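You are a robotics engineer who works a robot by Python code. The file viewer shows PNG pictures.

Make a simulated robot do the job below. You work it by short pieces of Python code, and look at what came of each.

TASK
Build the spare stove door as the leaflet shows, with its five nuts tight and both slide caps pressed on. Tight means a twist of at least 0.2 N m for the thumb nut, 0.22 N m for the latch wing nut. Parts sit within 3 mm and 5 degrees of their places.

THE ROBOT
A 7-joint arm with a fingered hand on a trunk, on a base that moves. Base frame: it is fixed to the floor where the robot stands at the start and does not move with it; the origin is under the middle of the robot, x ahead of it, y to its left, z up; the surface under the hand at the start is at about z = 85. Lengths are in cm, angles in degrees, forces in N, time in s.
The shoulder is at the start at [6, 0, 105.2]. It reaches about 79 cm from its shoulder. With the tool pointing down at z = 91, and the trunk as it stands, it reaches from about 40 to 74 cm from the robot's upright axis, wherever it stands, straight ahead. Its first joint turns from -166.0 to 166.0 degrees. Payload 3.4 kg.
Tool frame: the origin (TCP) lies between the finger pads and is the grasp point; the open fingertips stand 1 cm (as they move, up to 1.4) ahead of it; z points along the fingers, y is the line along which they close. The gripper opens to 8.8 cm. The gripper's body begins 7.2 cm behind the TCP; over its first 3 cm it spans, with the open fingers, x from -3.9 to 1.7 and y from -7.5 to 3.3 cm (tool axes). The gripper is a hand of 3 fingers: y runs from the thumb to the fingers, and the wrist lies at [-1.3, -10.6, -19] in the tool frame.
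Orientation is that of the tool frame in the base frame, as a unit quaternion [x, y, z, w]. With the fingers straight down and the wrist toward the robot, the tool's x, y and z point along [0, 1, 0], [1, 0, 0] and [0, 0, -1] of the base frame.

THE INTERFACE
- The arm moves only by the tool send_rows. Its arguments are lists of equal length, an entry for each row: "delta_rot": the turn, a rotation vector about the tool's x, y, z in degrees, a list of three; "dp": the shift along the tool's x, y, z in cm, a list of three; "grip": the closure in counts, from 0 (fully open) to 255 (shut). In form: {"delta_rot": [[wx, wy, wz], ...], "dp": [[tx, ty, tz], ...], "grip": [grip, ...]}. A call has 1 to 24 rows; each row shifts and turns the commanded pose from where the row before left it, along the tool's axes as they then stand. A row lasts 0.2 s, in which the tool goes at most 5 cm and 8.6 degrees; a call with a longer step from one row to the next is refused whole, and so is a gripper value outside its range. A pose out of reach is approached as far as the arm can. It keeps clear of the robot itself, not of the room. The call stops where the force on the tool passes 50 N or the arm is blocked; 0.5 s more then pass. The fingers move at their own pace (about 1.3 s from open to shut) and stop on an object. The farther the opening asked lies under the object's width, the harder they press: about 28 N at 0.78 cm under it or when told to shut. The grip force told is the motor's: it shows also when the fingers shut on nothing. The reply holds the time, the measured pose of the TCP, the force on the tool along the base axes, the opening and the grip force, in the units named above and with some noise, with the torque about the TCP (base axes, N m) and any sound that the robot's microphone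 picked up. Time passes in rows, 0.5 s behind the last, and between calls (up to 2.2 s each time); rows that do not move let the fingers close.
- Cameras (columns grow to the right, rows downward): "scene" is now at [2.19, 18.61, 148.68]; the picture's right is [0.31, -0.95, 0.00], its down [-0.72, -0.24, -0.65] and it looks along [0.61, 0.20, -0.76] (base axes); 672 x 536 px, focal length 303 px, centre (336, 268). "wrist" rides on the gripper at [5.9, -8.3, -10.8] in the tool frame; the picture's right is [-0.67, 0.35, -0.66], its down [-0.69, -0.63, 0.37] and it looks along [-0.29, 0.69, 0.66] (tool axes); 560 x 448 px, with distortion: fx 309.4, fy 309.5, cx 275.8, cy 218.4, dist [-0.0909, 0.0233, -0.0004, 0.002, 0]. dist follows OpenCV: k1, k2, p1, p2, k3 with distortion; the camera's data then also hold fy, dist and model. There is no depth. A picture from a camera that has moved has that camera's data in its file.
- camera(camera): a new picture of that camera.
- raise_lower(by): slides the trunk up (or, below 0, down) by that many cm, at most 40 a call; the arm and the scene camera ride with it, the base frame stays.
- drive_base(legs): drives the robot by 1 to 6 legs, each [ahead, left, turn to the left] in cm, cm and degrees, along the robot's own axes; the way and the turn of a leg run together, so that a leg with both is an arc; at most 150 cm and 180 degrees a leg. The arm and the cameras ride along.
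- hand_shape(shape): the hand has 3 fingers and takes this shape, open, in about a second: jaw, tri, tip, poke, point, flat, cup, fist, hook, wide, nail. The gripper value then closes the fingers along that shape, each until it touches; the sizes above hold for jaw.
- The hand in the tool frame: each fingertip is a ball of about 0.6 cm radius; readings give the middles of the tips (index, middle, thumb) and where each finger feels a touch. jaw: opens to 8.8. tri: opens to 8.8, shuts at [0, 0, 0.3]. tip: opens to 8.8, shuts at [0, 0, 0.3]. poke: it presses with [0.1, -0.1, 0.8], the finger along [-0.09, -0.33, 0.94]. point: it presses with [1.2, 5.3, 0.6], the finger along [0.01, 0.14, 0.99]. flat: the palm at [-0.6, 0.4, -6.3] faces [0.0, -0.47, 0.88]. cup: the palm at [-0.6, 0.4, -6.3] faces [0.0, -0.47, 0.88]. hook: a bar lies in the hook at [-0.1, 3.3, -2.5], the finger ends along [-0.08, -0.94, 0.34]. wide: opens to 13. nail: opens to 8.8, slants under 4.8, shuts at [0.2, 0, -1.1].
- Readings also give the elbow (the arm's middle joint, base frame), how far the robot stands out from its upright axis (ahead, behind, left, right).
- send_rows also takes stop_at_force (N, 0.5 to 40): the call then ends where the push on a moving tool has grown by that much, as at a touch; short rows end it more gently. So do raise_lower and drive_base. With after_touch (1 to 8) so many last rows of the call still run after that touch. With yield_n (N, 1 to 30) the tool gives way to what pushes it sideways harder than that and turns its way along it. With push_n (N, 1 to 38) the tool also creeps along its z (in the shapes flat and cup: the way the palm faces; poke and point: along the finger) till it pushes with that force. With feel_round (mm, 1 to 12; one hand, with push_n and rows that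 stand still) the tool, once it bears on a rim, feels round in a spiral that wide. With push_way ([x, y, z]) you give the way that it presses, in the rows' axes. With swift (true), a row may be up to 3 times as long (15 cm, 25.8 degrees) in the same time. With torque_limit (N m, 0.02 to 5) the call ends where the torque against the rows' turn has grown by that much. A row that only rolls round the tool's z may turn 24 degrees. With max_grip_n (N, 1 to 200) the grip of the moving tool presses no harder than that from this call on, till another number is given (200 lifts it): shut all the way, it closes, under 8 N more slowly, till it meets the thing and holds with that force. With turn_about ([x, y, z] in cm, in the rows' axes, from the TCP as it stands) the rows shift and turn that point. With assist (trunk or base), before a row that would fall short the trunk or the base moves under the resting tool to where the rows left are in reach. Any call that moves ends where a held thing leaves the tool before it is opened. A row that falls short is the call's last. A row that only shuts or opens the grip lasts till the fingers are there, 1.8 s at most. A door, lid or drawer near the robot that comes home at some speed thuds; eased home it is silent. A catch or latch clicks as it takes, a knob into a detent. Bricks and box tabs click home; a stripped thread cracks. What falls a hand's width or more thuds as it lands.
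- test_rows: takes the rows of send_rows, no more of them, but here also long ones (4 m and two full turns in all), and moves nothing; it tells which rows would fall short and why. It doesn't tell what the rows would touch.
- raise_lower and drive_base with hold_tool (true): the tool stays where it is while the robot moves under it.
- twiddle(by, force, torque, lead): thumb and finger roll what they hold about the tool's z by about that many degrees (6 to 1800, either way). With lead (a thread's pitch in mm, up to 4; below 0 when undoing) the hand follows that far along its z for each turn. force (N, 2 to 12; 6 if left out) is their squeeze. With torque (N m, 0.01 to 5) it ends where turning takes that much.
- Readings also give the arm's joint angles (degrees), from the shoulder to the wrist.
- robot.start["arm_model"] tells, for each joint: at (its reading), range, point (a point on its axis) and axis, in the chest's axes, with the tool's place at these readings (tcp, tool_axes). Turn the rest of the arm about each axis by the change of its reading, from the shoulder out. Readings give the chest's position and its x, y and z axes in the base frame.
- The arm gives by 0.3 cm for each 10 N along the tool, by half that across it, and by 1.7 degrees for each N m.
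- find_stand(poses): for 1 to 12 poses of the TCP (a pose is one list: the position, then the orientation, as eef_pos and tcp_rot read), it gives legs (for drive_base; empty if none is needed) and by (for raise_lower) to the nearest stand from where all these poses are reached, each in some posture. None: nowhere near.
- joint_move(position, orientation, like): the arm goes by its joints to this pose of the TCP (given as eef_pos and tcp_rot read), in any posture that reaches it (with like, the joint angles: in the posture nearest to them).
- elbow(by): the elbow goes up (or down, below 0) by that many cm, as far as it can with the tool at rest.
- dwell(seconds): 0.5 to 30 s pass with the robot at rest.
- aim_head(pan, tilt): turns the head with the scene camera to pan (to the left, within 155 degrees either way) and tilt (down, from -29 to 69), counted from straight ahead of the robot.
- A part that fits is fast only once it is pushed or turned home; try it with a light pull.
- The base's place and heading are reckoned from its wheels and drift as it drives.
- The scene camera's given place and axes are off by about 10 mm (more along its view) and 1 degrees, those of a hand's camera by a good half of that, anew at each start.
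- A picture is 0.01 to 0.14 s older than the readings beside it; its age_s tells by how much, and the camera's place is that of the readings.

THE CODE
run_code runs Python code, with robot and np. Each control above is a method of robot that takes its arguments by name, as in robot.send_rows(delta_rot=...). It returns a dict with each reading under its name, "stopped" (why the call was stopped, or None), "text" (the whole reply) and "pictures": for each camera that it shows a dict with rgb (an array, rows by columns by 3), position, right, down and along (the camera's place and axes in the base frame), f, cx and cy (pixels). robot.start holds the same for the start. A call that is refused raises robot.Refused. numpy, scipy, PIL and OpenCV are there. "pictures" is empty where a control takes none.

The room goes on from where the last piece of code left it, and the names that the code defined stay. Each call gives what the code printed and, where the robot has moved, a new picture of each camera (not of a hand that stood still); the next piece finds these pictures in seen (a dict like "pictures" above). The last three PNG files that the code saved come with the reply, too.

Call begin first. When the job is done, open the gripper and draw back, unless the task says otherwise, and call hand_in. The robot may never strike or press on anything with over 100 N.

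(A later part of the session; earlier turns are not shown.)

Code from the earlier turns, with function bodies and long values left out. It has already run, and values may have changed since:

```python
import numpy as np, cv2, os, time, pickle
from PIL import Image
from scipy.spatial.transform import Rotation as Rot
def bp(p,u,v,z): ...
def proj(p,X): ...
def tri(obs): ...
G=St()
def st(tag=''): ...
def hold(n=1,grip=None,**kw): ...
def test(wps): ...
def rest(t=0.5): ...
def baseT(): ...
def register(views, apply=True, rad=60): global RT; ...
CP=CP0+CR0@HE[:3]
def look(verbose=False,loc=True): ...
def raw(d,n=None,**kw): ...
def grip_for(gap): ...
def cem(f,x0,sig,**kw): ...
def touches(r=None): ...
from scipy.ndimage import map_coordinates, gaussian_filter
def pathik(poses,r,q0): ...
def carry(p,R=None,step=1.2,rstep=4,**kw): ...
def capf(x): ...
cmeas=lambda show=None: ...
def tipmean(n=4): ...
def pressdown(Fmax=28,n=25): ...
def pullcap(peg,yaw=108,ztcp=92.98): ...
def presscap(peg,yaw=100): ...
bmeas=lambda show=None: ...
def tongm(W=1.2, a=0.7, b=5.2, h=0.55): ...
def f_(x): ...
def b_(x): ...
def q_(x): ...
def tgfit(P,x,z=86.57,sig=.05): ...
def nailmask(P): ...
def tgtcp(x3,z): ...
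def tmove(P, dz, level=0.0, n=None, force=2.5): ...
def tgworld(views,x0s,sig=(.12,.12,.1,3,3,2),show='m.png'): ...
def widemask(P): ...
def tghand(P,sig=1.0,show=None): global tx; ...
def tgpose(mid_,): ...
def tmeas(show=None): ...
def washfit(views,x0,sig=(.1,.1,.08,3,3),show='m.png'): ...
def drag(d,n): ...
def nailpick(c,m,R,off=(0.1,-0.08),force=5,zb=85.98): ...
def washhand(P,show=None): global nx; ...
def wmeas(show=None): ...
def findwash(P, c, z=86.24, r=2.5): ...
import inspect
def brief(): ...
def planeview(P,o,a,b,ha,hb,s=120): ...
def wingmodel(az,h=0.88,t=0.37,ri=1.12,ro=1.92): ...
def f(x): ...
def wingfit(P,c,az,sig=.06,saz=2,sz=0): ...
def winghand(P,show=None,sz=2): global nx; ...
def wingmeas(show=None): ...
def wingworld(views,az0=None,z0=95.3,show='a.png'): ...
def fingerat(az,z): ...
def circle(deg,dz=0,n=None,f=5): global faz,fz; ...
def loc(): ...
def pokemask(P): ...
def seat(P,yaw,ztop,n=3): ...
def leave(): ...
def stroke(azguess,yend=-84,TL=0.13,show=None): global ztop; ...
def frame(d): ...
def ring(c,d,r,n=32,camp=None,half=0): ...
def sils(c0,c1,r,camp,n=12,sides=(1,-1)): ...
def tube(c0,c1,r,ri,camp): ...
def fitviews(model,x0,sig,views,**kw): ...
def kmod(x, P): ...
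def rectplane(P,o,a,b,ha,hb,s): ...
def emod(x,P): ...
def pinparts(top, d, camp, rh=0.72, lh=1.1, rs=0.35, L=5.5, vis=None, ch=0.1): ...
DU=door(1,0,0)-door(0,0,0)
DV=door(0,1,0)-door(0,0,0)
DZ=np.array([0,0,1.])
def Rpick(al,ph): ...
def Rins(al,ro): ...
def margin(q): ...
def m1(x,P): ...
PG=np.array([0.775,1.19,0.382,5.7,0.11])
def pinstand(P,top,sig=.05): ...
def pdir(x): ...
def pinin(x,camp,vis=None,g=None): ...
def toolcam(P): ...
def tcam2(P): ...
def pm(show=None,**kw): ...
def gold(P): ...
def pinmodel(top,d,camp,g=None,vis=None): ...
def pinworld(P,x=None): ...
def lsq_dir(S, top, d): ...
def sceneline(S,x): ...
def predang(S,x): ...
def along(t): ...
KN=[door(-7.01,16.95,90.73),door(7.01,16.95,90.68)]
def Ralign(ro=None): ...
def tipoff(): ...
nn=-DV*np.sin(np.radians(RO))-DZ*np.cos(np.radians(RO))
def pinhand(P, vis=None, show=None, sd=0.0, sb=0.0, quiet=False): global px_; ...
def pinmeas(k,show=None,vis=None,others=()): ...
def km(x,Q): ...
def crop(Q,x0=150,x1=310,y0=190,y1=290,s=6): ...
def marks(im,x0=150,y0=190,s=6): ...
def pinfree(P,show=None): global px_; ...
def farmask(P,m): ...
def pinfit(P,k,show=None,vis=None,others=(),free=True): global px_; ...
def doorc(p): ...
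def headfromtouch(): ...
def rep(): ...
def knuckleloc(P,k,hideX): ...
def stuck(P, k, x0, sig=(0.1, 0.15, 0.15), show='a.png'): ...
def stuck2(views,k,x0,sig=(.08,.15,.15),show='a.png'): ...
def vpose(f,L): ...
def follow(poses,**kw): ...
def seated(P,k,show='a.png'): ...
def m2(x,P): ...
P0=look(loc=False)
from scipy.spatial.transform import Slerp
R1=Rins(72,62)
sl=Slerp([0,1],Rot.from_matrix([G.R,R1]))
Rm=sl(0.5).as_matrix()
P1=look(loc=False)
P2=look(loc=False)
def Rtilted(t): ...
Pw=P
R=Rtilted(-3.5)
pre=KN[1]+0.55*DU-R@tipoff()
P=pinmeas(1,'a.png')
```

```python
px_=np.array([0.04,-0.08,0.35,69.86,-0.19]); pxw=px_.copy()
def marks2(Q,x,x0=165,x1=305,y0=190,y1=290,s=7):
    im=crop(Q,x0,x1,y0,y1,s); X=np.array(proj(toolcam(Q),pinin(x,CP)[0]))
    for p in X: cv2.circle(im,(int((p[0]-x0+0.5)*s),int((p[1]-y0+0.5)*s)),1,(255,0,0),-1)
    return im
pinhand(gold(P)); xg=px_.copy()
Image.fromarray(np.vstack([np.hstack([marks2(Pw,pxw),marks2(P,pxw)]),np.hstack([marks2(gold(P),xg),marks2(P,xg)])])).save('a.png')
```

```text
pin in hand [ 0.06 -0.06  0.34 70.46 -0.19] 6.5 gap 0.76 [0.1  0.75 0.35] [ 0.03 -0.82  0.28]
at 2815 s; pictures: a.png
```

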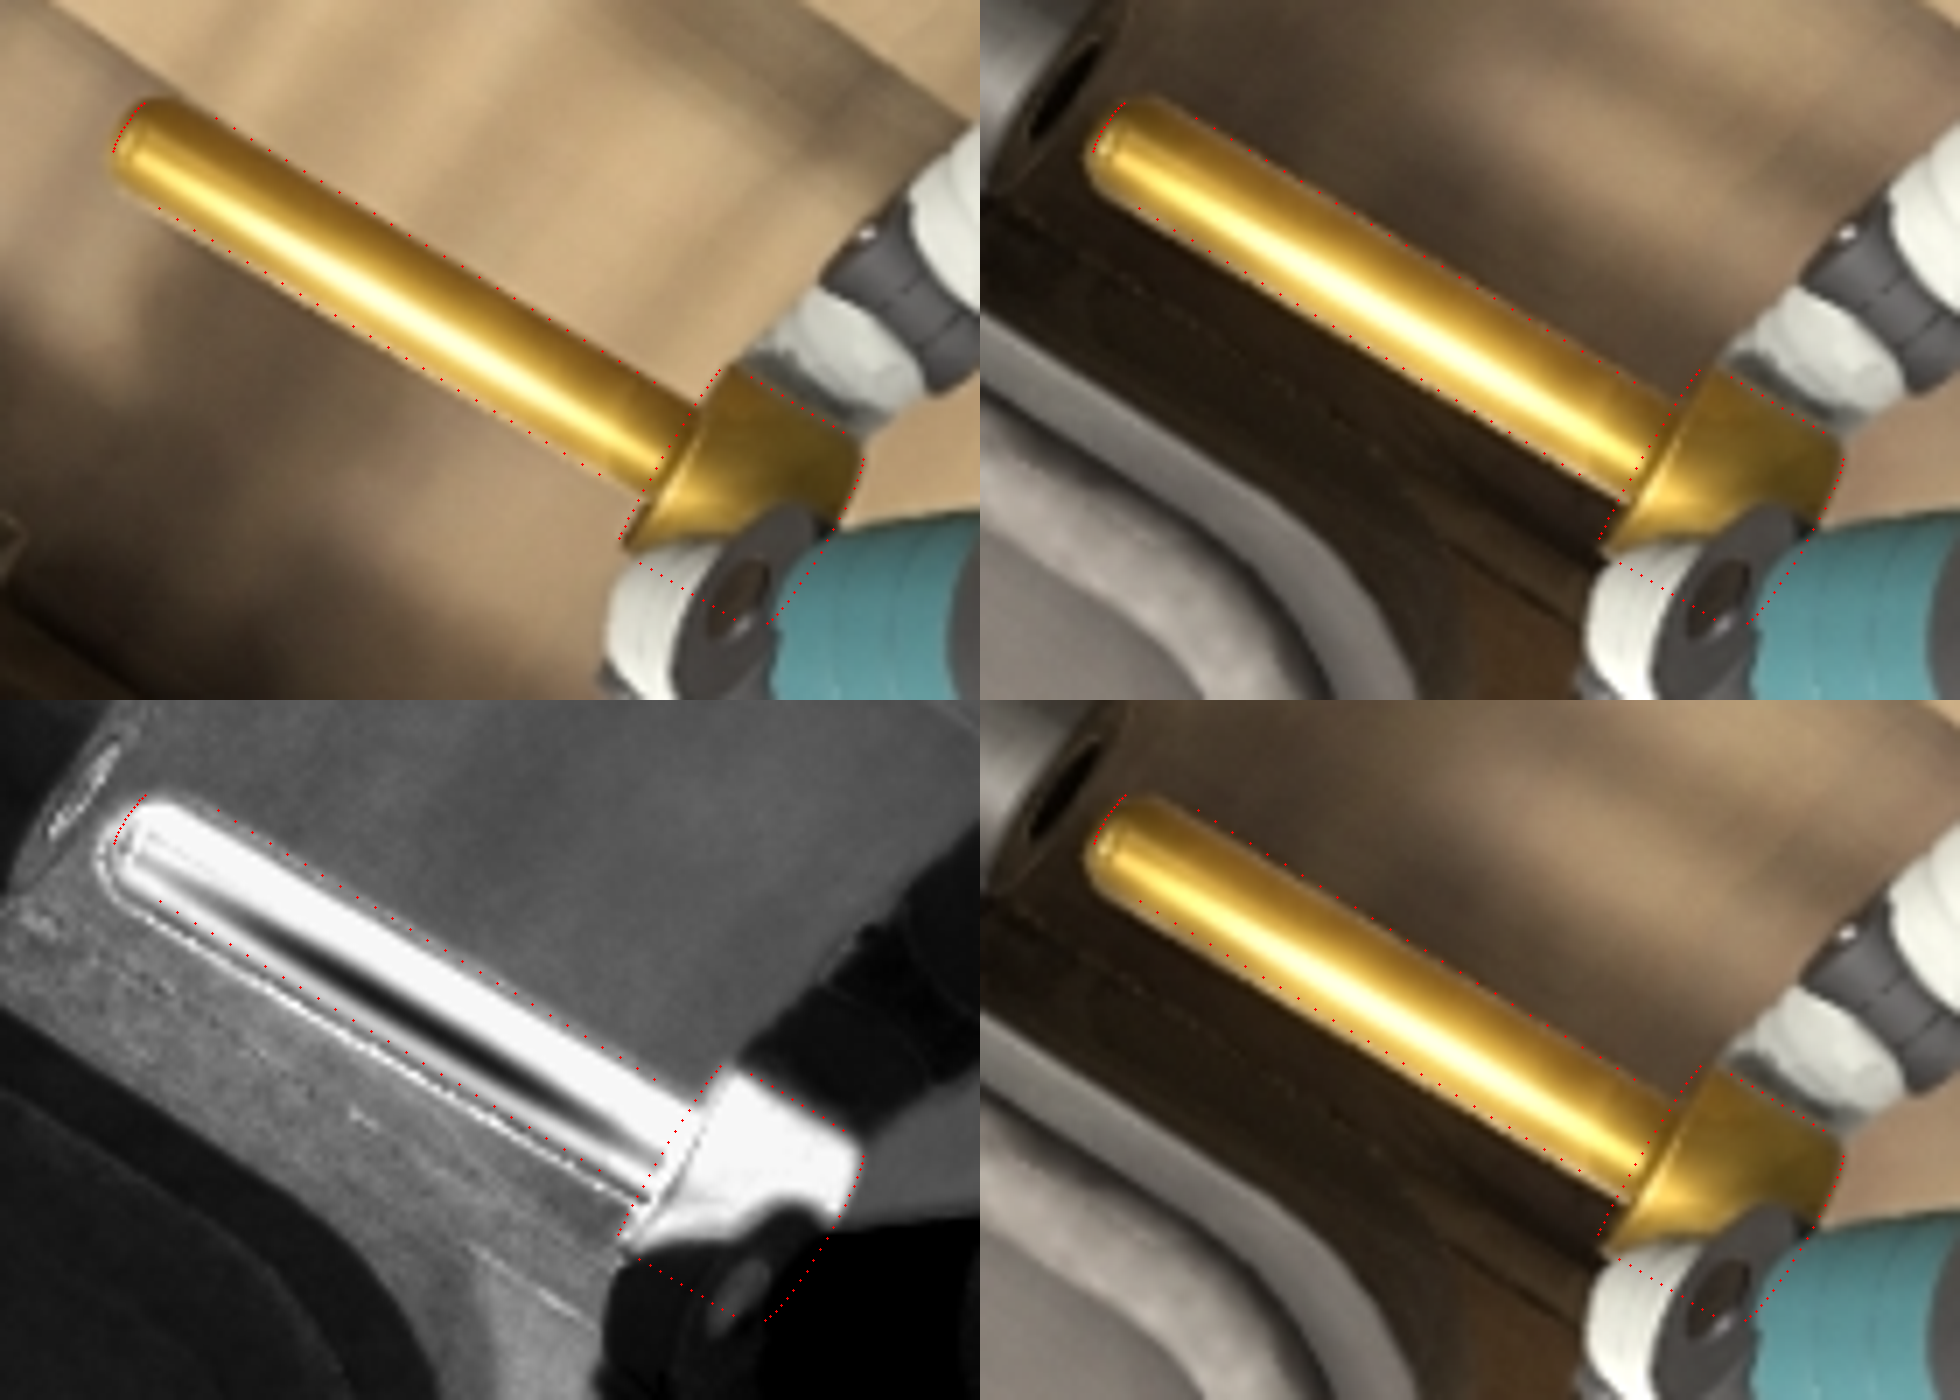

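```python
px_=np.array([0.04,-0.08,0.35,69.7,-0.35])
def pinfixed(k):
    rest(); P=look(loc=False); top,d=pinworld(P); K=knuckleloc(P,k,np.vstack([ring(top,d,1.0)[0],ring(top+5.85*d,d,0.55)[0]])); top,d=pinworld(P); P['tip']=top+PG[3]*d; e=P['e']=P['tip']-K
    print('gap %.2f across %.2f sight %.2f'%(e@DU,e@P['a'],e@P['w']),'K',doorc(K).round(2),'F',G.fm.round(1),'loc',P['dx'][:3].round(2),touches()[0],touches()[2]); return P
for k in range(4):
    P=pinfixed(1); e=P['e']; a,w=P['a'],P['w']; assert e@DU>0.1
    if abs(e@a)<0.05 and abs(e@w)<0.07 and e@DU<0.4: break
    raw(-0.7*((e@a)*a+(e@w)*w)-max(0,(e@DU-0.28))*0.7*DU,n=1)
Pf=P; d=P['tR']@pdir(px_)
raw(-(e@DU+0.35)*DU,n=6,stop_at_force=1.5); st(); P=look(loc=False); Pg=P
if not G.r['stopped'] and touches()[2] is not None:
    raw(-0.9*DU-0.1*(-DU-d)*0,n=5,stop_at_force=2.5); st(); P=look(loc=False)
Image.fromarray(np.hstack([marks2(Q,px_,s=4,x0=150) for Q in (Pf,Pg,P)])).save('a.png')
```

```text
gap 0.46 across 0.02 sight -0.08 K [ 7.03 16.93 90.69] F [ 0.  -0.  -0.4] loc [-0.05 -0.02  0.02] [0.11 0.71 0.41] [ 0.04 -0.76  0.32]
gap 0.39 across -0.06 sight -0.06 K [ 7.03 16.94 90.68] F [-0.2  0.2 -0.2] loc [-0.06 -0.    0.06] [0.1  0.62 0.36] [-0.02 -0.74  0.26]
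gap 0.23 across 0.11 sight -0.02 K [ 7.03 16.94 90.69] F [-0.2 -0.1 -0.8] loc [-0.07 -0.01  0.04] [0.14 0.72 0.36] [-0.05 -0.87  0.33]
gap 0.25 across 0.03 sight 0.01 K [ 7.04 16.96 90.68] F [-0.  -0.  -0.3] loc [-0.06 -0.09  0.07] [0.1  0.68 0.42] [ 0.   -0.74  0.29]
 p [72.21 45.51 90.8 ] yaw 88.3 tilt 63.1 F [ 1.7 -0.3 -0.1] T [ 0.01 -0.03 -0.03] gap 0.43 gf 5.8 stop: stopped in row 6: the force on the tool changed by as much as was asked; the commanded pose now lies on the row's line, as far along as the tool got touch: [[0.03, 0.71, 0.41], -, [-0.13, -0.81, 0.29]] | stopped in row 6: the force on the tool changed by as much as was asked; the commanded pose now lies on the row's line, as far along as the tool got
at 2820 s; pictures: scene, wrist, a.png
```

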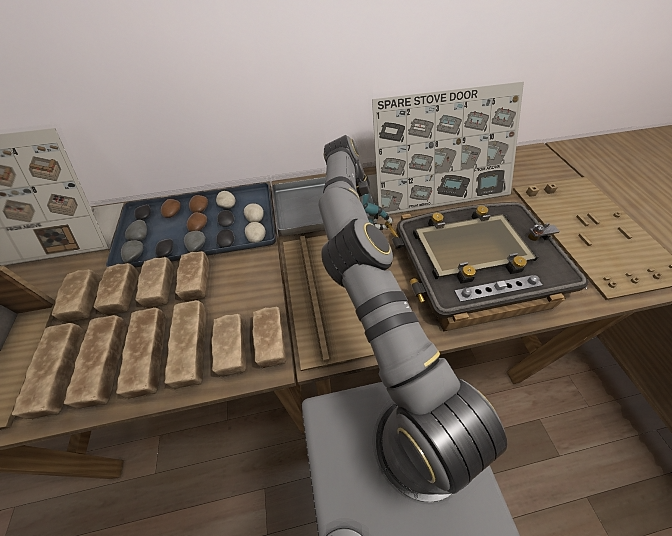

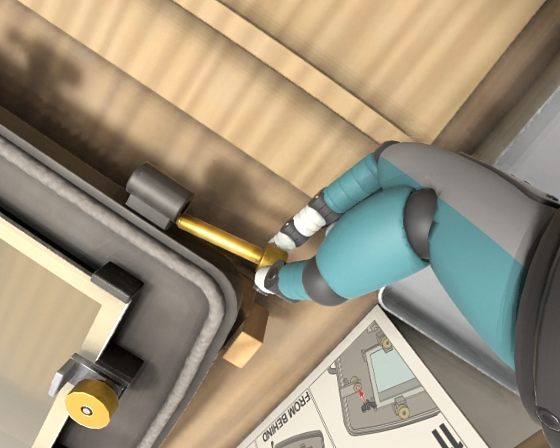

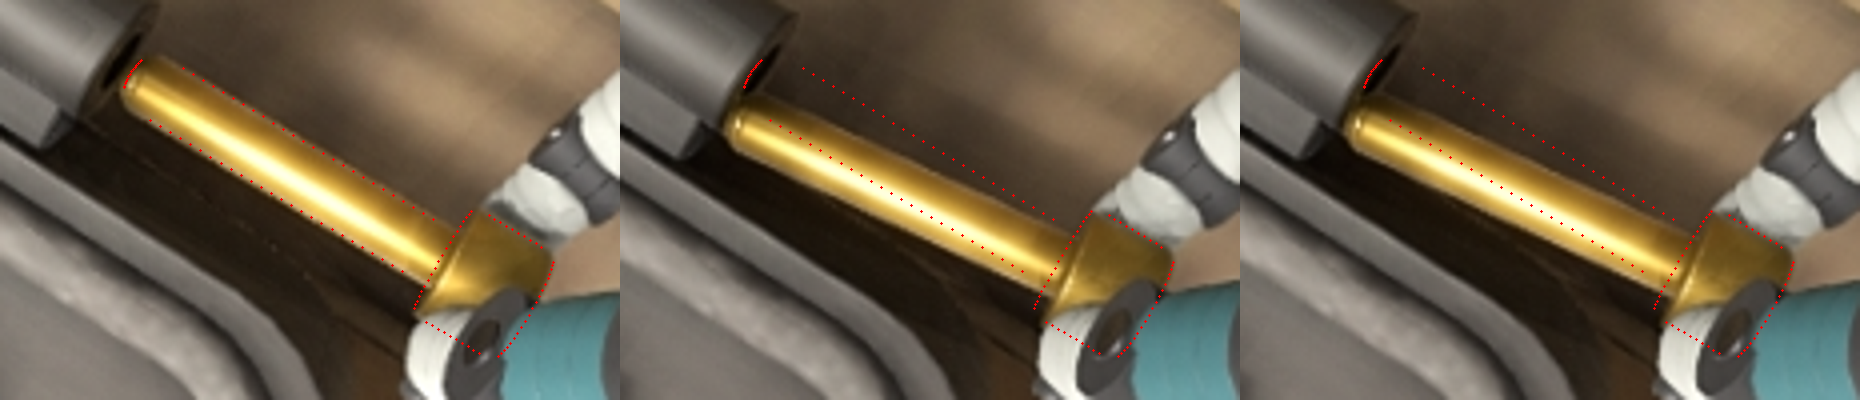

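```python
raw(0.5*DU,n=2); Ph=look(loc=False)
raw(-2.5*nn+[-0.5,0,0.3],n=3); raw([-1,4,0],n=4); rest(); P=look(loc=False); Pw=P
outs=[]
for x0 in ([0.0,-0.08,0.35,58,0],[0.0,-0.08,0.35,65,-5],[0.0,-0.08,0.35,69,-8]):
    px_=np.array(x0,float); outs.append(pinfree(P))
Image.fromarray(np.vstack([marks2(Ph,px_),marks2(P,px_)])).save('a.png'); print(G.gap)
```

```text
free fit [ 0.03 -0.11  0.39 66.63 -5.08] 7.9 [0.1  0.7  0.35] [-0.14 -0.8   0.35] [0.13 0.88 0.39] [-0.1  -1.09  0.32]
free fit [ 0.03 -0.12  0.39 66.73 -5.09] 8.0 [0.1  0.7  0.35] [-0.14 -0.8   0.35] [0.13 0.88 0.39] [-0.1  -1.09  0.32]
free fit [ 0.03 -0.12  0.39 66.72 -5.06] 8.0 [0.1  0.7  0.35] [-0.14 -0.8   0.35] [0.13 0.88 0.39] [-0.1  -1.09  0.32]
0.42
at 2824 s; pictures: scene, wrist, a.png
```

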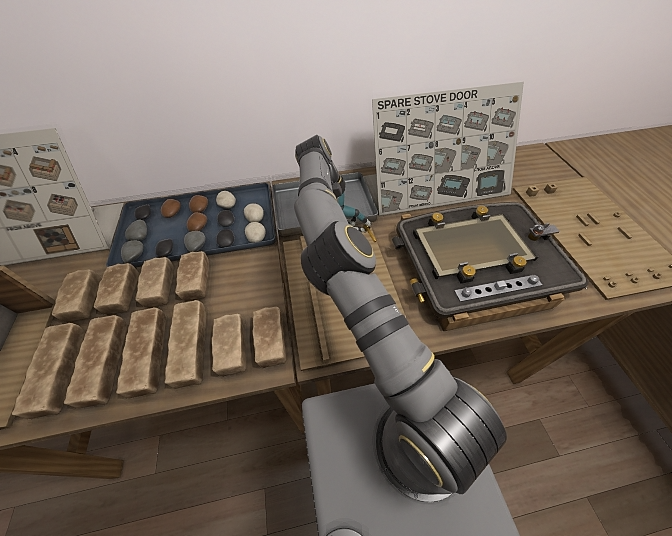

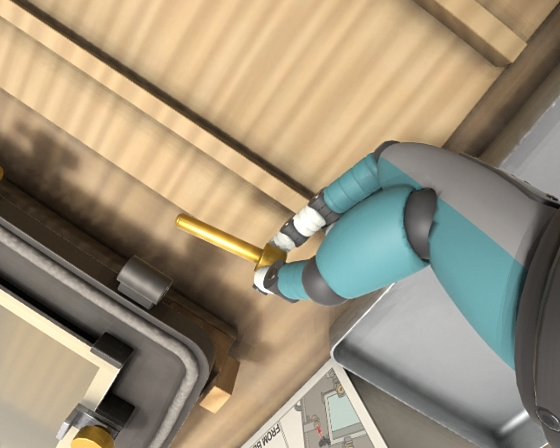

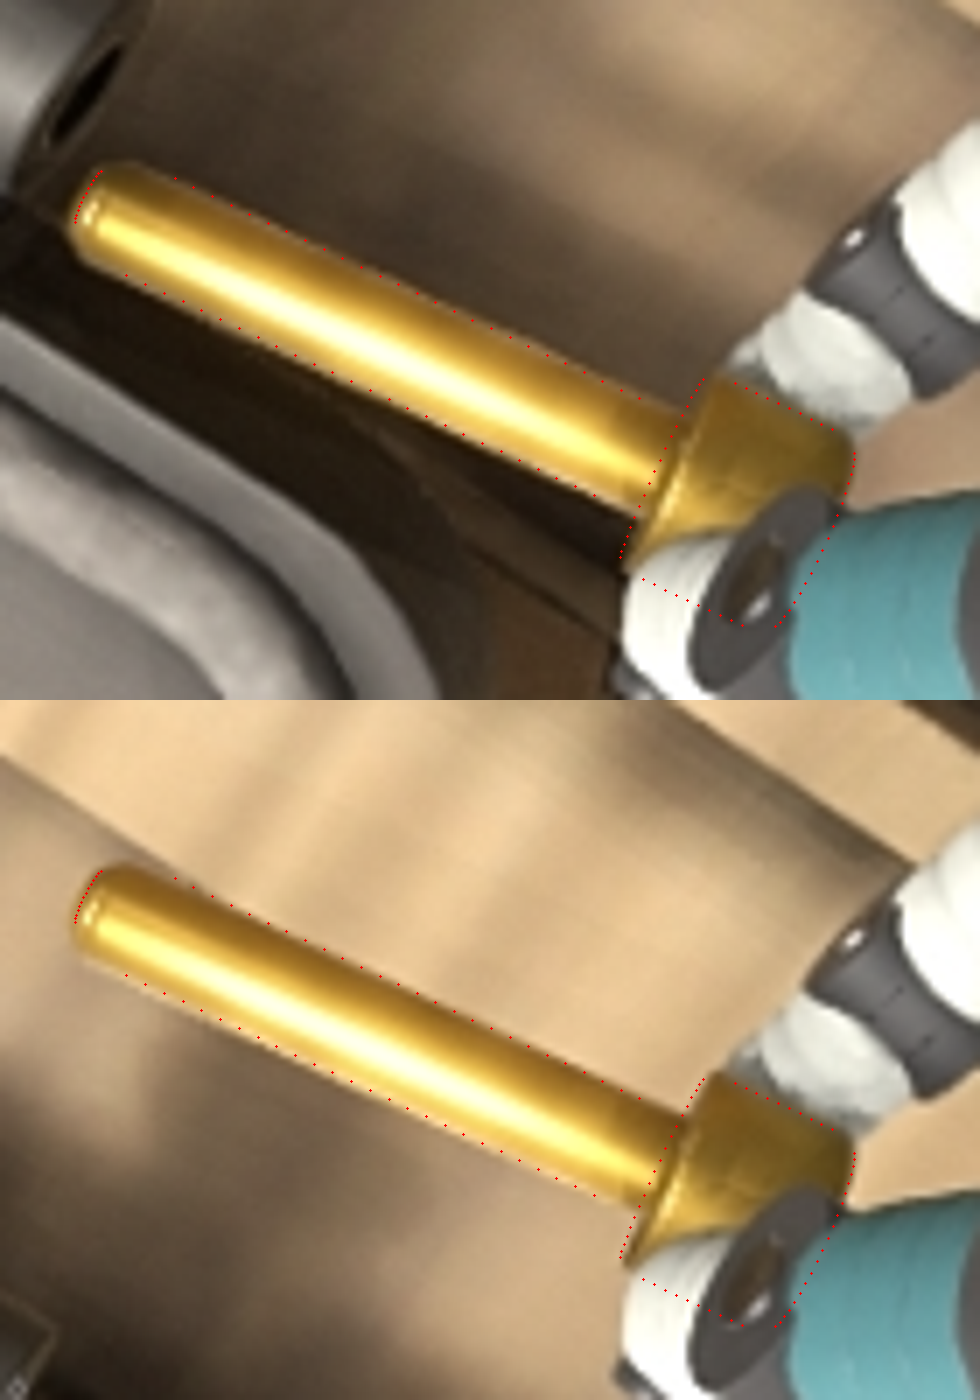

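```python
pxw=px_.copy(); REF=Pw
def lum(Q): return Q['rgb'].astype(float)@[0.4,0.45,0.15]
def track(Q,ref,xr,s0,s1,r):
    # shift (px) of a stretch of the pin, s0..s1 from the head's end, between two pictures
    d=pdir(xr); top=xr[:3]-0.6*d; tc=toolcam(ref); m=np.zeros((448,560),np.uint8)
    cv2.fillConvexPoly(m,cv2.convexHull(np.round(np.array(proj(tc,np.vstack([ring(top+s0*d,d,r)[0],ring(top+s1*d,d,r*0.85)[0]])))).astype(np.int32)),1)
    Y,X=np.nonzero(m); A=lum(ref)[Y,X]; A=(A-A.mean())/A.std(); L=lum(Q)
    def f(z): B=map_coordinates(L,[Y+z[1],X+z[0]],order=1); return float(A@(B-B.mean())/len(A)/(B.std()+1e-6))
    g=[(f((a,b)),a,b) for a in range(-12,13) for b in range(-14,15)]; _,a,b=max(g)
    return cem(f,[a,b],[.5,.5],it=8,n=30)
def tipshift(Q):
    z,s=track(Q,REF,pxw,5.0,5.72,0.36); tc=toolcam(Q); d=pdir(pxw); t=pxw[:3]+5.1*d; w=t-CP; w-=d*(w@d); w/=np.linalg.norm(w); a=np.cross(d,w)
    J=(np.array(proj(tc,np.array([t+0.1*d,t+0.1*a])))-np.array(proj(tc,np.array([t,t]))))/0.1
    return np.linalg.solve(J.T,z),s,a
def borecentre(Q,K):
    c=np.array(proj(Q,np.array([K,K+0.1*Q['a']]))); L=lum(Q); m=np.zeros((448,560),np.uint8)
    cv2.fillConvexPoly(m,cv2.convexHull(np.round(np.array(proj(Q,ring(K,DU,0.62)[0]))).astype(np.int32)),1); Y,X=np.nonzero(m); v=L[Y,X]
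    lo,hi=np.percentile(v,[5,75]); wt=np.clip((hi*0.8-v)/(hi*0.8-lo),0,1); p=np.array([wt@X,wt@Y])/wt.sum(); u=c[1]-c[0]
    return 0.1*(p-c[0])@u/(u@u)
print(tipshift(Ph)[:2]); 
Ph['tips']=Ph.get('tips'); top,d=pinworld(Ph); K=knuckleloc(Ph,1,np.vstack([ring(top,d,1.0)[0],ring(top+5.85*d,d,0.55)[0]])); print('bore across',borecentre(Ph,K),borecentre(Pf,Pf['K']))
for t in (-2,-4,-6,-8):
    R=Rtilted(t); pre=KN[1]+1.0*DU-R@tipoff(); print(t,pathik([(pre,R)],G.r,G.q),test([(pre-2*nn,R),(pre,R)]).split('\n')[0][:60])
```

```text
(array([-0.133, -0.016]), np.float64(0.9253887036317154))
bore across -0.012805883449405163 -0.021230752733227432
-2 [(array([-11.,  77., -48.,  25.,  24.,  97., -79.]), np.float64(0.01))] every row is in reach
-4 [(array([-15.,  73., -49.,  34.,  23.,  92., -81.]), np.float64(0.02))] every row is in reach
-6 [(array([-18.,  71., -49.,  40.,  22.,  88., -83.]), np.float64(0.02))] every row is in reach
-8 [(array([-21.,  69., -50.,  45.,  22.,  85., -84.]), np.float64(0.01))] every row is in reach
at 2824 s; pictures: scene, wrist
```

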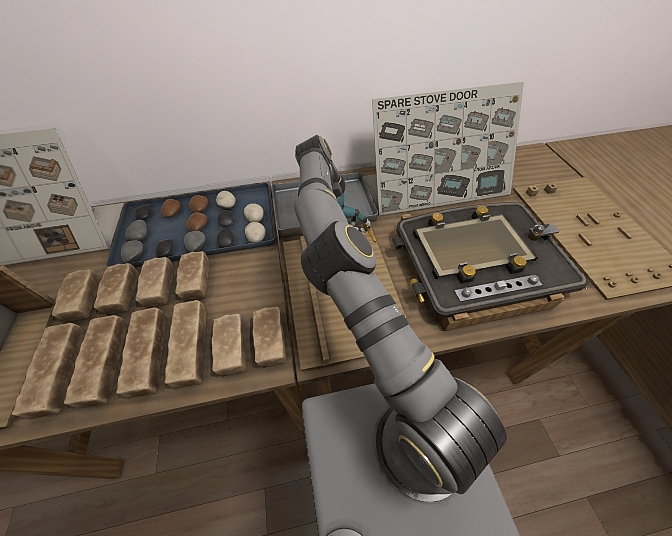

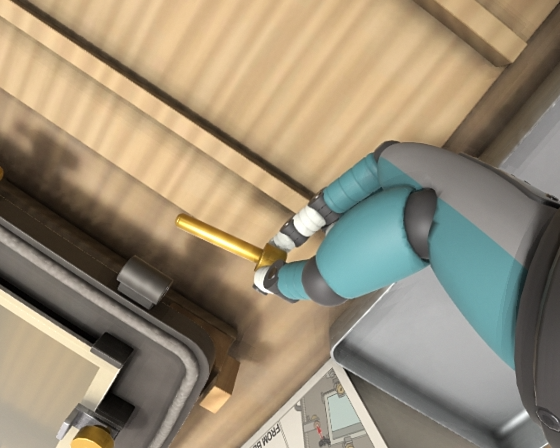

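```python
R=Rtilted(-5); pre=KN[1]+1.3*DU-R@tipoff()
carry(pre-2.5*nn+[-1,3.2,0.3],R,step=0.8,rstep=2,stop_at_force=4); rest(); Pw=look(loc=False); pinfree(Pw); pxw=px_.copy(); REF=Pw
R=Rtilted(-5); pre=KN[1]+1.3*DU-R@tipoff()
carry(pre,R,step=0.7,rstep=2,stop_at_force=3)
def pinstep(k=1):
    global px_
    rest(); P=look(loc=False); (al,ac),s,aT=tipshift(P); d=pdir(pxw)+aT*ac/5.1; d/=np.linalg.norm(d); px_=np.r_[pxw[:3],np.degrees([np.arctan2(d[0],d[2]),np.arcsin(d[1])])]
    top,d=pinworld(P); K=knuckleloc(P,k,np.vstack([ring(top,d,1.0)[0],ring(top+5.85*d,d,0.55)[0]])); top,d=pinworld(P); P['tip']=top+PG[3]*d; e=P['e']=P['tip']-K; P['ac']=ac
    print('gap %.2f across %.2f sight %.2f | tip shift %.2f (%.2f)'%(e@DU,e@P['a'],e@P['w'],ac,s),'F',G.fm.round(1),'loc',P['dx'][:3].round(2),'gap',G.gap,G.tips[0],G.tips[2]); return P
def approach(stopgap=0.2,sight=0.0):
    P=pinstep()
    for k in range(12):
        e=P['e']; a,w=P['a'],P['w']; ca,cs=e@a+0.015,e@w-sight
        if e@DU<stopgap+0.03 or G.fm@DU>0.8: break
        adv=min(0.25,e@DU-stopgap+0.04) if max(abs(ca),abs(cs))<0.2 else 0.1
        raw(-0.6*(ca*a+cs*w)-adv*DU,n=2); P=pinstep()
    return P
P=approach(); Image.fromarray(np.vstack([marks2(Pw,pxw,x0=150),marks2(P,px_,x0=150)])).save('a.png')
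```

```text
free fit [ 0.03 -0.12  0.38 66.73 -5.04] 8.1 [0.14 0.68 0.42] [-0.1  -0.77  0.31] [0.13 0.88 0.39] [-0.1  -1.09  0.32]
gap 1.20 across 0.18 sight 0.06 | tip shift 0.08 (0.91) F [-0.  -0.5 -0.2] loc [-0.01 -0.01  0.04] gap 0.41 [0.13 0.88 0.39] [-0.18 -1.06  0.24]
gap 1.02 across -0.05 sight -0.02 | tip shift -0.02 (0.93) F [-0.3  0.2 -0.4] loc [-0.05 -0.    0.05] gap 0.5 [0.13 0.88 0.39] [-0.1  -1.01  0.29]
gap 0.73 across -0.02 sight 0.05 | tip shift -0.02 (0.93) F [ 0.1  0.  -0.3] loc [-0.06 -0.02  0.07] gap 0.5 [0.13 0.88 0.39] [-0.1  -1.01  0.29]
gap 0.52 across -0.00 sight -0.04 | tip shift -0.02 (0.93) F [ 0.2 -0.3 -0.4] loc [-0.04 -0.09  0.01] gap 0.5 [0.13 0.88 0.39] [-0.1  -1.01  0.29]
gap 0.32 across -0.03 sight 0.03 | tip shift -0.02 (0.93) F [ 0.1  0.  -0.1] loc [-0.05 -0.04  0.02] gap 0.5 [0.13 0.88 0.39] [-0.1  -1.01  0.29]
gap 0.16 across 0.00 sight 0.06 | tip shift -0.02 (0.92) F [-0.1  0.4 -0.3] loc [-0.07 -0.03  0.06] gap 0.5 [0.13 0.88 0.39] [-0.1  -1.01  0.29]
at 2834 s; pictures: scene, wrist, a.png
```

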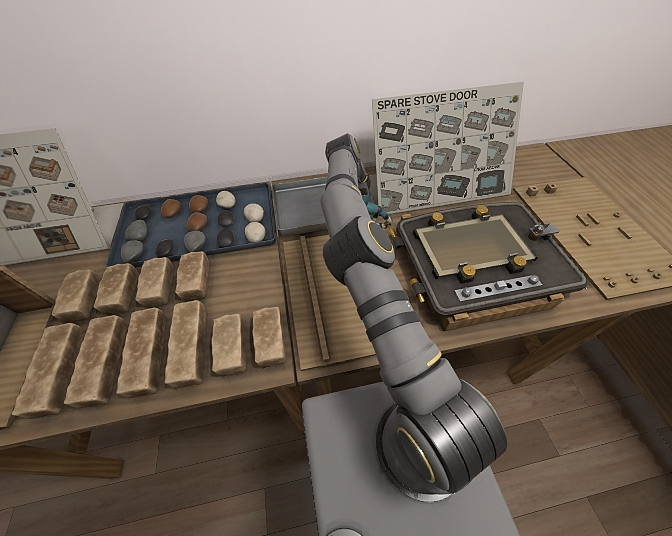

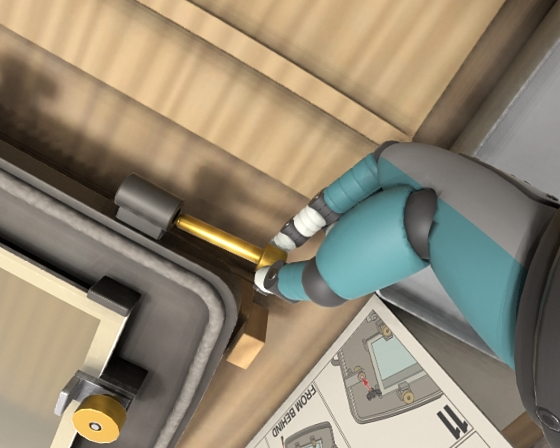

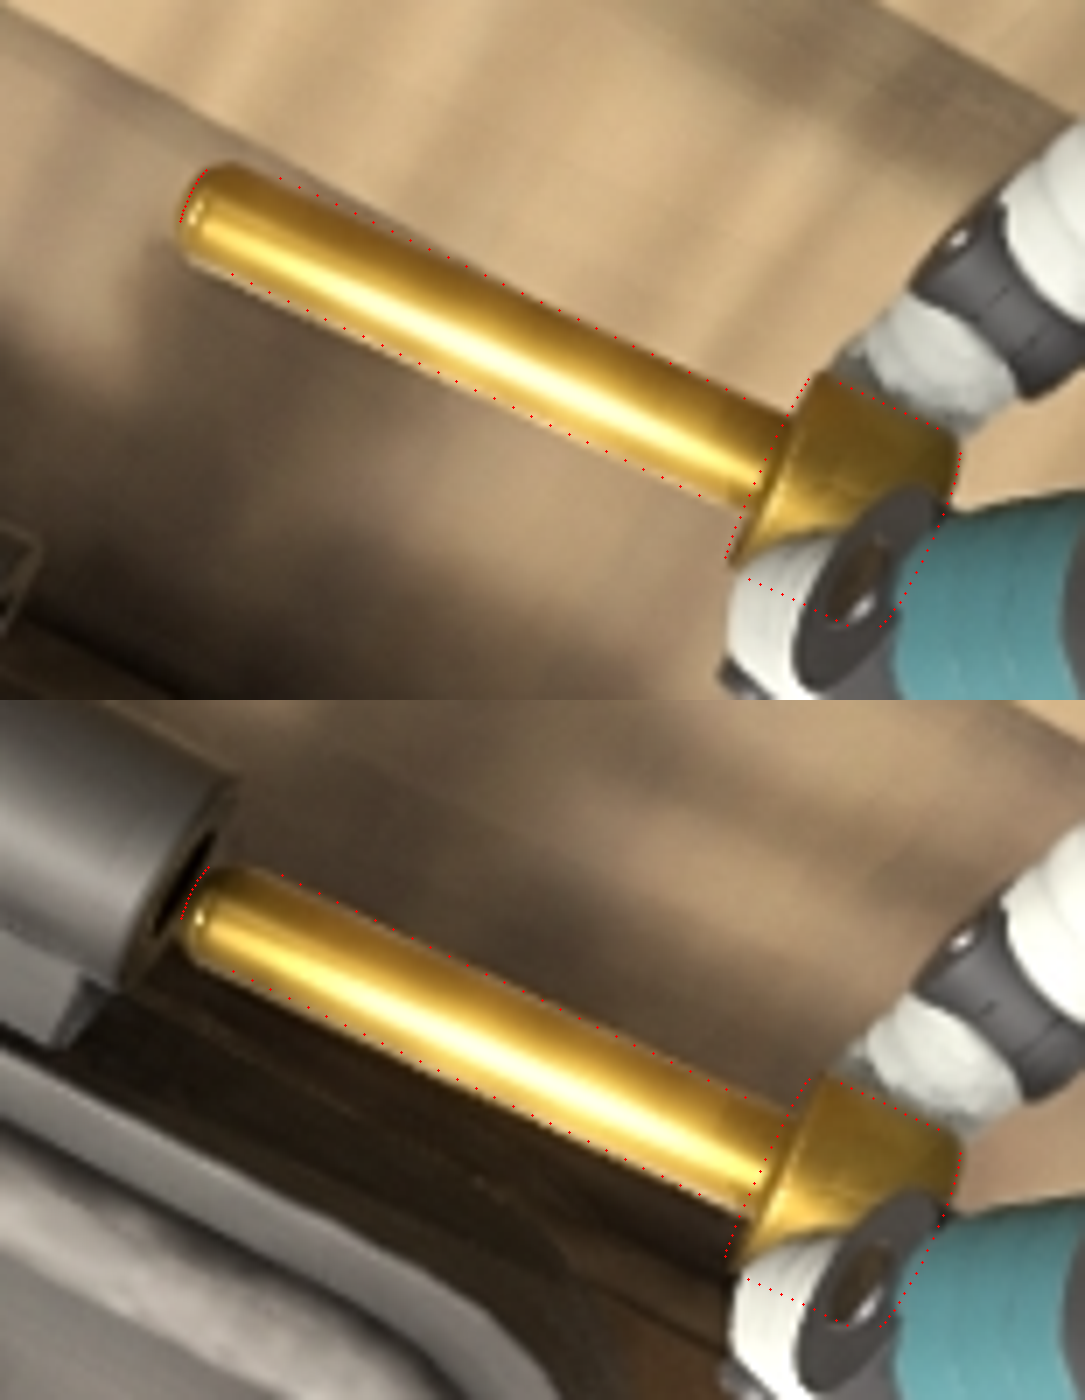

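```python
a,w=P['a'],P['w']; Qs=[]
raw(-0.04*a-0.03*w-0.12*DU,n=2); P=pinstep(); Qs.append(P)
for k in range(4):
    e=P['e']
    if G.fm@DU>0.9 or touches()[2] is None or touches()[0] is None: break
    corr=-0.5*((e@a+0.05)*a+(e@w)*w) if e@DU>0.02 else 0*a
    raw(corr-0.18*DU,n=2,stop_at_force=1.8); P=pinstep(); Qs.append(P)
print(touches())
Image.fromarray(np.vstack([np.hstack([marks2(Q,pxw,x0=150,x1=305,y0=195,y1=285,s=4) for Q in (Qs+Qs[-1:]*5)[i:i+3]]) for i in (0,3)])).save('a.png')
```

```text
gap -0.02 across -0.02 sight -0.08 | tip shift -0.02 (0.93) F [ 0.1  0.  -0.5] loc [-0.07 -0.05  0.04] gap 0.5 [0.13 0.88 0.39] [-0.1  -1.01  0.29]
gap -0.15 across -0.05 sight -0.02 | tip shift -0.05 (0.92) F [-0.   0.4 -0.8] loc [-0.03 -0.07 -0.  ] gap 0.5 [0.12 0.78 0.33] [-0.01 -0.98  0.24]
gap -0.47 across -0.07 sight 0.01 | tip shift -0.09 (0.91) F [ 0.1  0.1 -0. ] loc [-0.04 -0.06  0.01] gap 0.5 [0.12 0.78 0.33] [-0.01 -0.98  0.24]
gap -0.65 across -0.10 sight -0.04 | tip shift -0.05 (0.90) F [-0.1  0.  -0.3] loc [-0.03  0.03  0.06] gap 0.5 [0.12 0.78 0.33] [-0.01 -0.98  0.24]
gap -0.74 across -0.02 sight -0.05 | tip shift -0.01 (0.91) F [ 0.4  0.3 -0.5] loc [-0.06 -0.07  0.07] gap 0.38 [0.15 0.82 0.36] [-0.01 -0.98  0.24]
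[array([0.26, 0.65, 0.38]), None, array([-0.06, -0.83,  0.35])]
at 2842 s; pictures: scene, wrist, a.png
```

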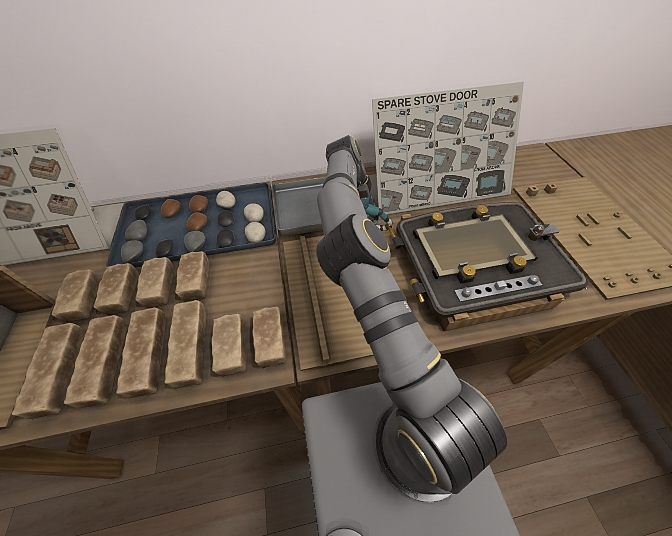

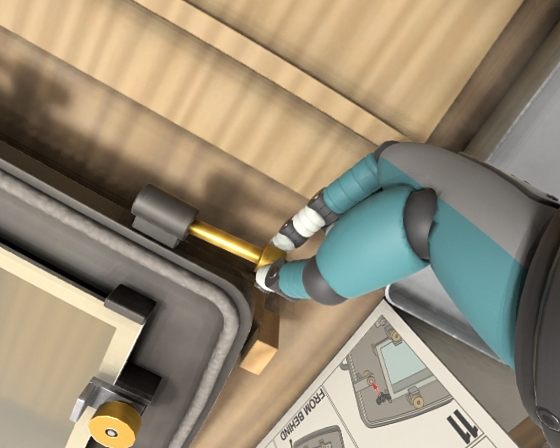

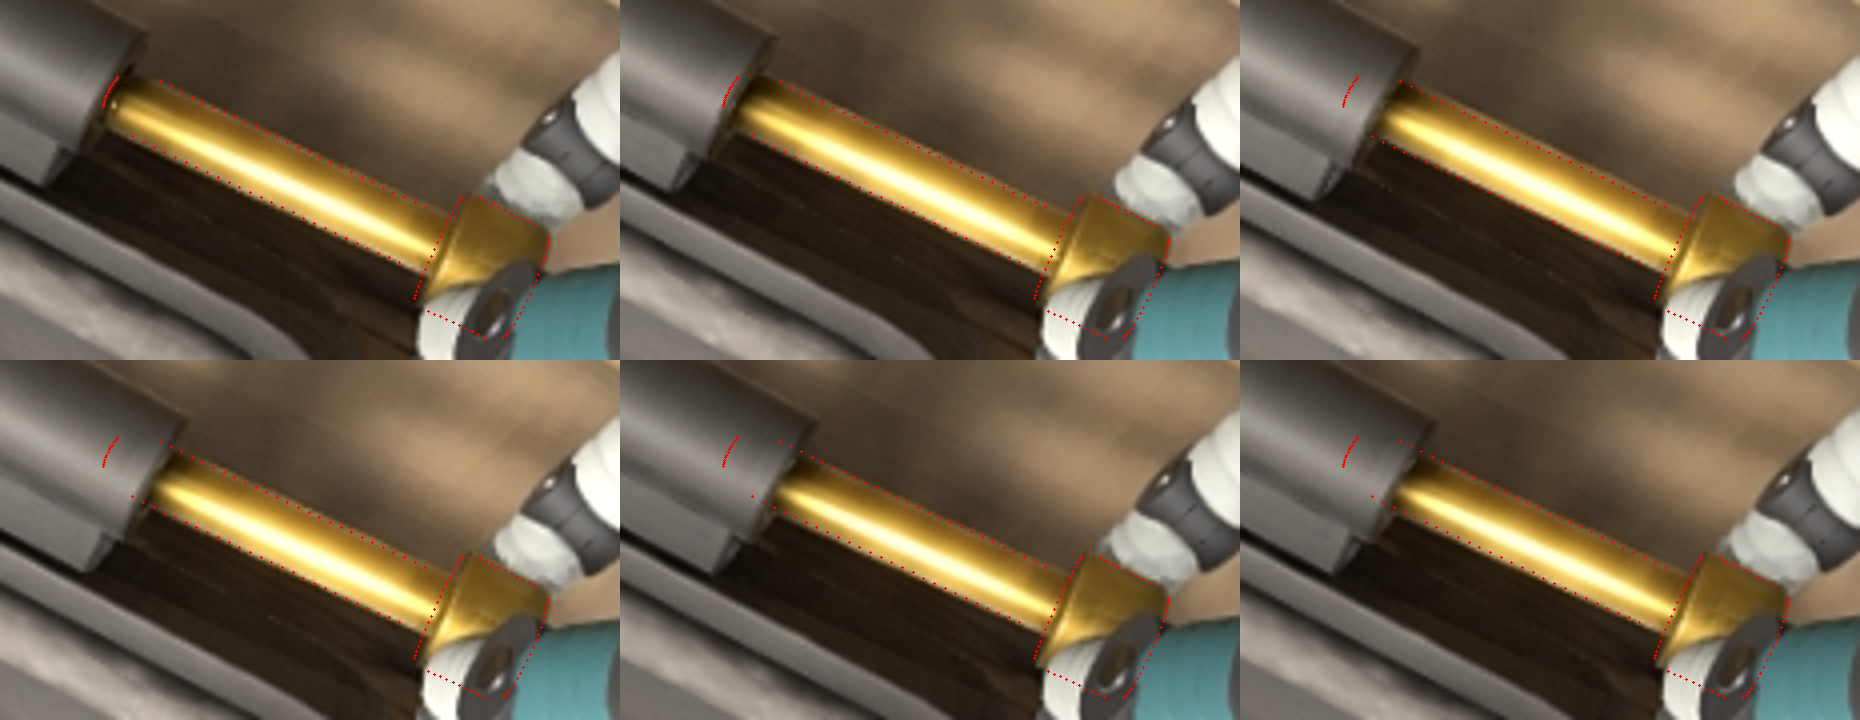

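```python
h=P['tp']+P['tR']@pxw[:3]; K=P['K']; dep=-(P['e']@DU); print(doorc(h),doorc(K))
R0=P['tR']; poses=[]
for f,s in ((0,0),(0.2,0.15),(0.45,0.35),(0.7,0.6),(0.85,0.85),(0.95,1.1),(1,1.35),(1,1.6)):
    lat=(h-K)-DU*((h-K)@DU); hh=h-f*lat-s*DU; R=Rot.from_rotvec(np.radians(4*f)*R0[:,1]).as_matrix()@R0; poses.append((hh-R@pxw[:3],R))
print(pathik(poses[2::2],G.r,G.q))
follow(poses,stop_at_force=3); st(); rest(); P=look(loc=False); print(G.fm)
x,(h,d2)=stuck2([P],1,[2.3,0,0],sig=(.15,.06,.06))
```

```text
[11.378 17.355 90.926] [ 7.026 16.942 90.684]
[(array([-21.,  67., -48.,  49.,  20.,  86., -82.]), np.float64(0.01)), (array([-20.,  67., -48.,  49.,  21.,  87., -82.]), np.float64(0.01)), (array([-21.,  66., -49.,  51.,  21.,  86., -82.]), np.float64(0.0))]
 p [69.91 45.23 90.7 ] yaw 79.0 tilt 62.1 F [ 0.5  0.6 -0.5] T [0.02 0.01 0.02] gap 0.33 gf 5.7 stop: None touch: [[0.25, 0.75, 0.39], -, [0.0, -0.77, 0.32]]
[ 0.198 -0.019 -0.32 ]
depth 2.45 db 0.12 dz 0.18 score 7.0
depth 2.42 db 0.17 dz 0.14 score 5.9
at 2845 s; pictures: scene, wrist, a.png
```

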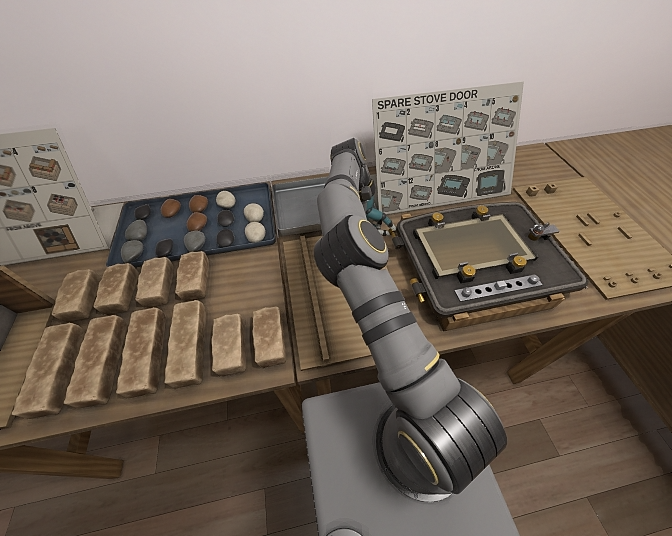

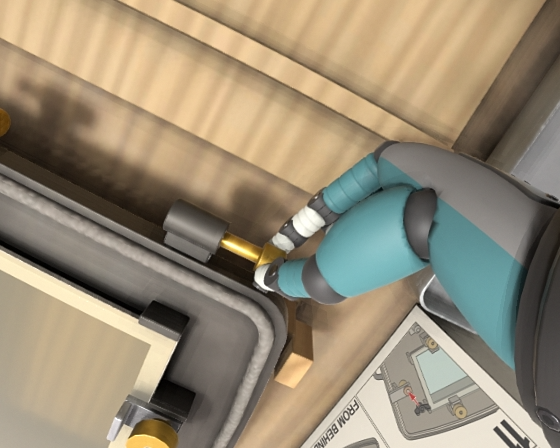

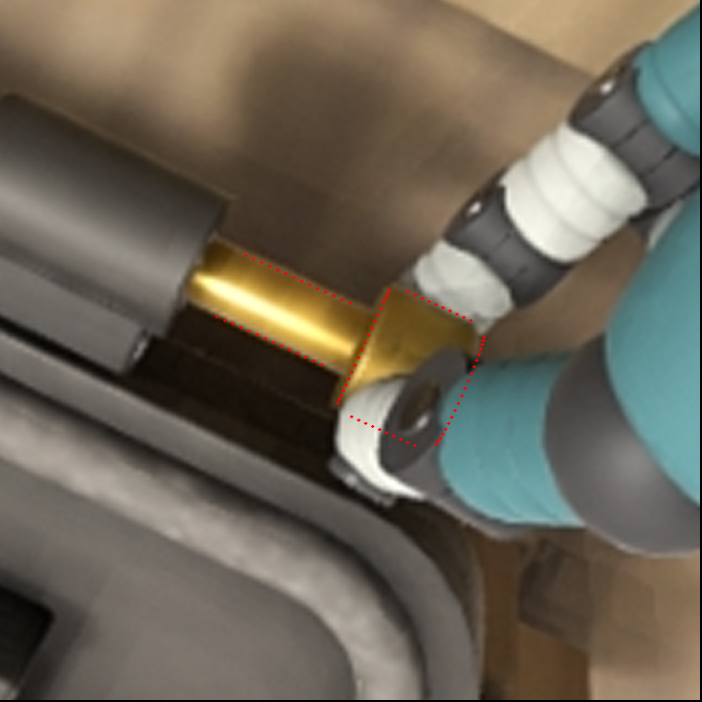

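```python
raw(-1.0*DU-0.08*DV-0.08*DZ,n=5,stop_at_force=3); st()
hold(1,grip=grip_for(2.4)); st()
raw(2.1*DU+0.2*DV+0.1*DZ,n=5,stop_at_force=3); st()
hold(2,grip=grip_for(0.25),max_grip_n=6); print(G.tips,G.gap,G.q)
rest(); P=look(loc=False); x,(h,d2)=stuck2([P],1,[3.4,0,-0.03],sig=(.2,.03,.03)); print(doorc(P['tp']),doorc(h))
```

```text
p [68.82 45.16 90.65] yaw 79.1 tilt 62.1 F [-1.1  0.   0. ] T [0.   0.01 0.01] gap 0.32 gf 5.3 stop: None touch: [[0.18, 0.69, 0.4], -, [-0.06, -0.82, 0.29]]
 p [68.81 45.14 90.65] yaw 79.1 tilt 62.1 F [-0.8 -1.2 -0.6] T [-0.01  0.    0.  ] gap 2.74 gf 0.0 stop: None mean force: [0.05, 0.05, -0.07]
 p [71.05 45.56 90.83] yaw 79.3 tilt 62.2 F [-0.1  0.5  0.1] T [-0.01 -0.01 -0.02] gap 2.71 gf 0.0 stop: None 
[[ 0.12  0.6   0.27]
 [-0.71 -0.32 -3.96]
 [ 0.02 -0.67  0.23]] 0.44 [-18.8  69.8 -50.2  44.5  23.1  89.7 -81.8]
depth 3.40 db 0.02 dz 0.06 score 6.2
depth 3.36 db 0.00 dz -0.10 score 6.4
[11.041 17.499 90.767] [ 8.751 16.957 90.658]
at 2854 s; pictures: scene, wrist, a.png
```

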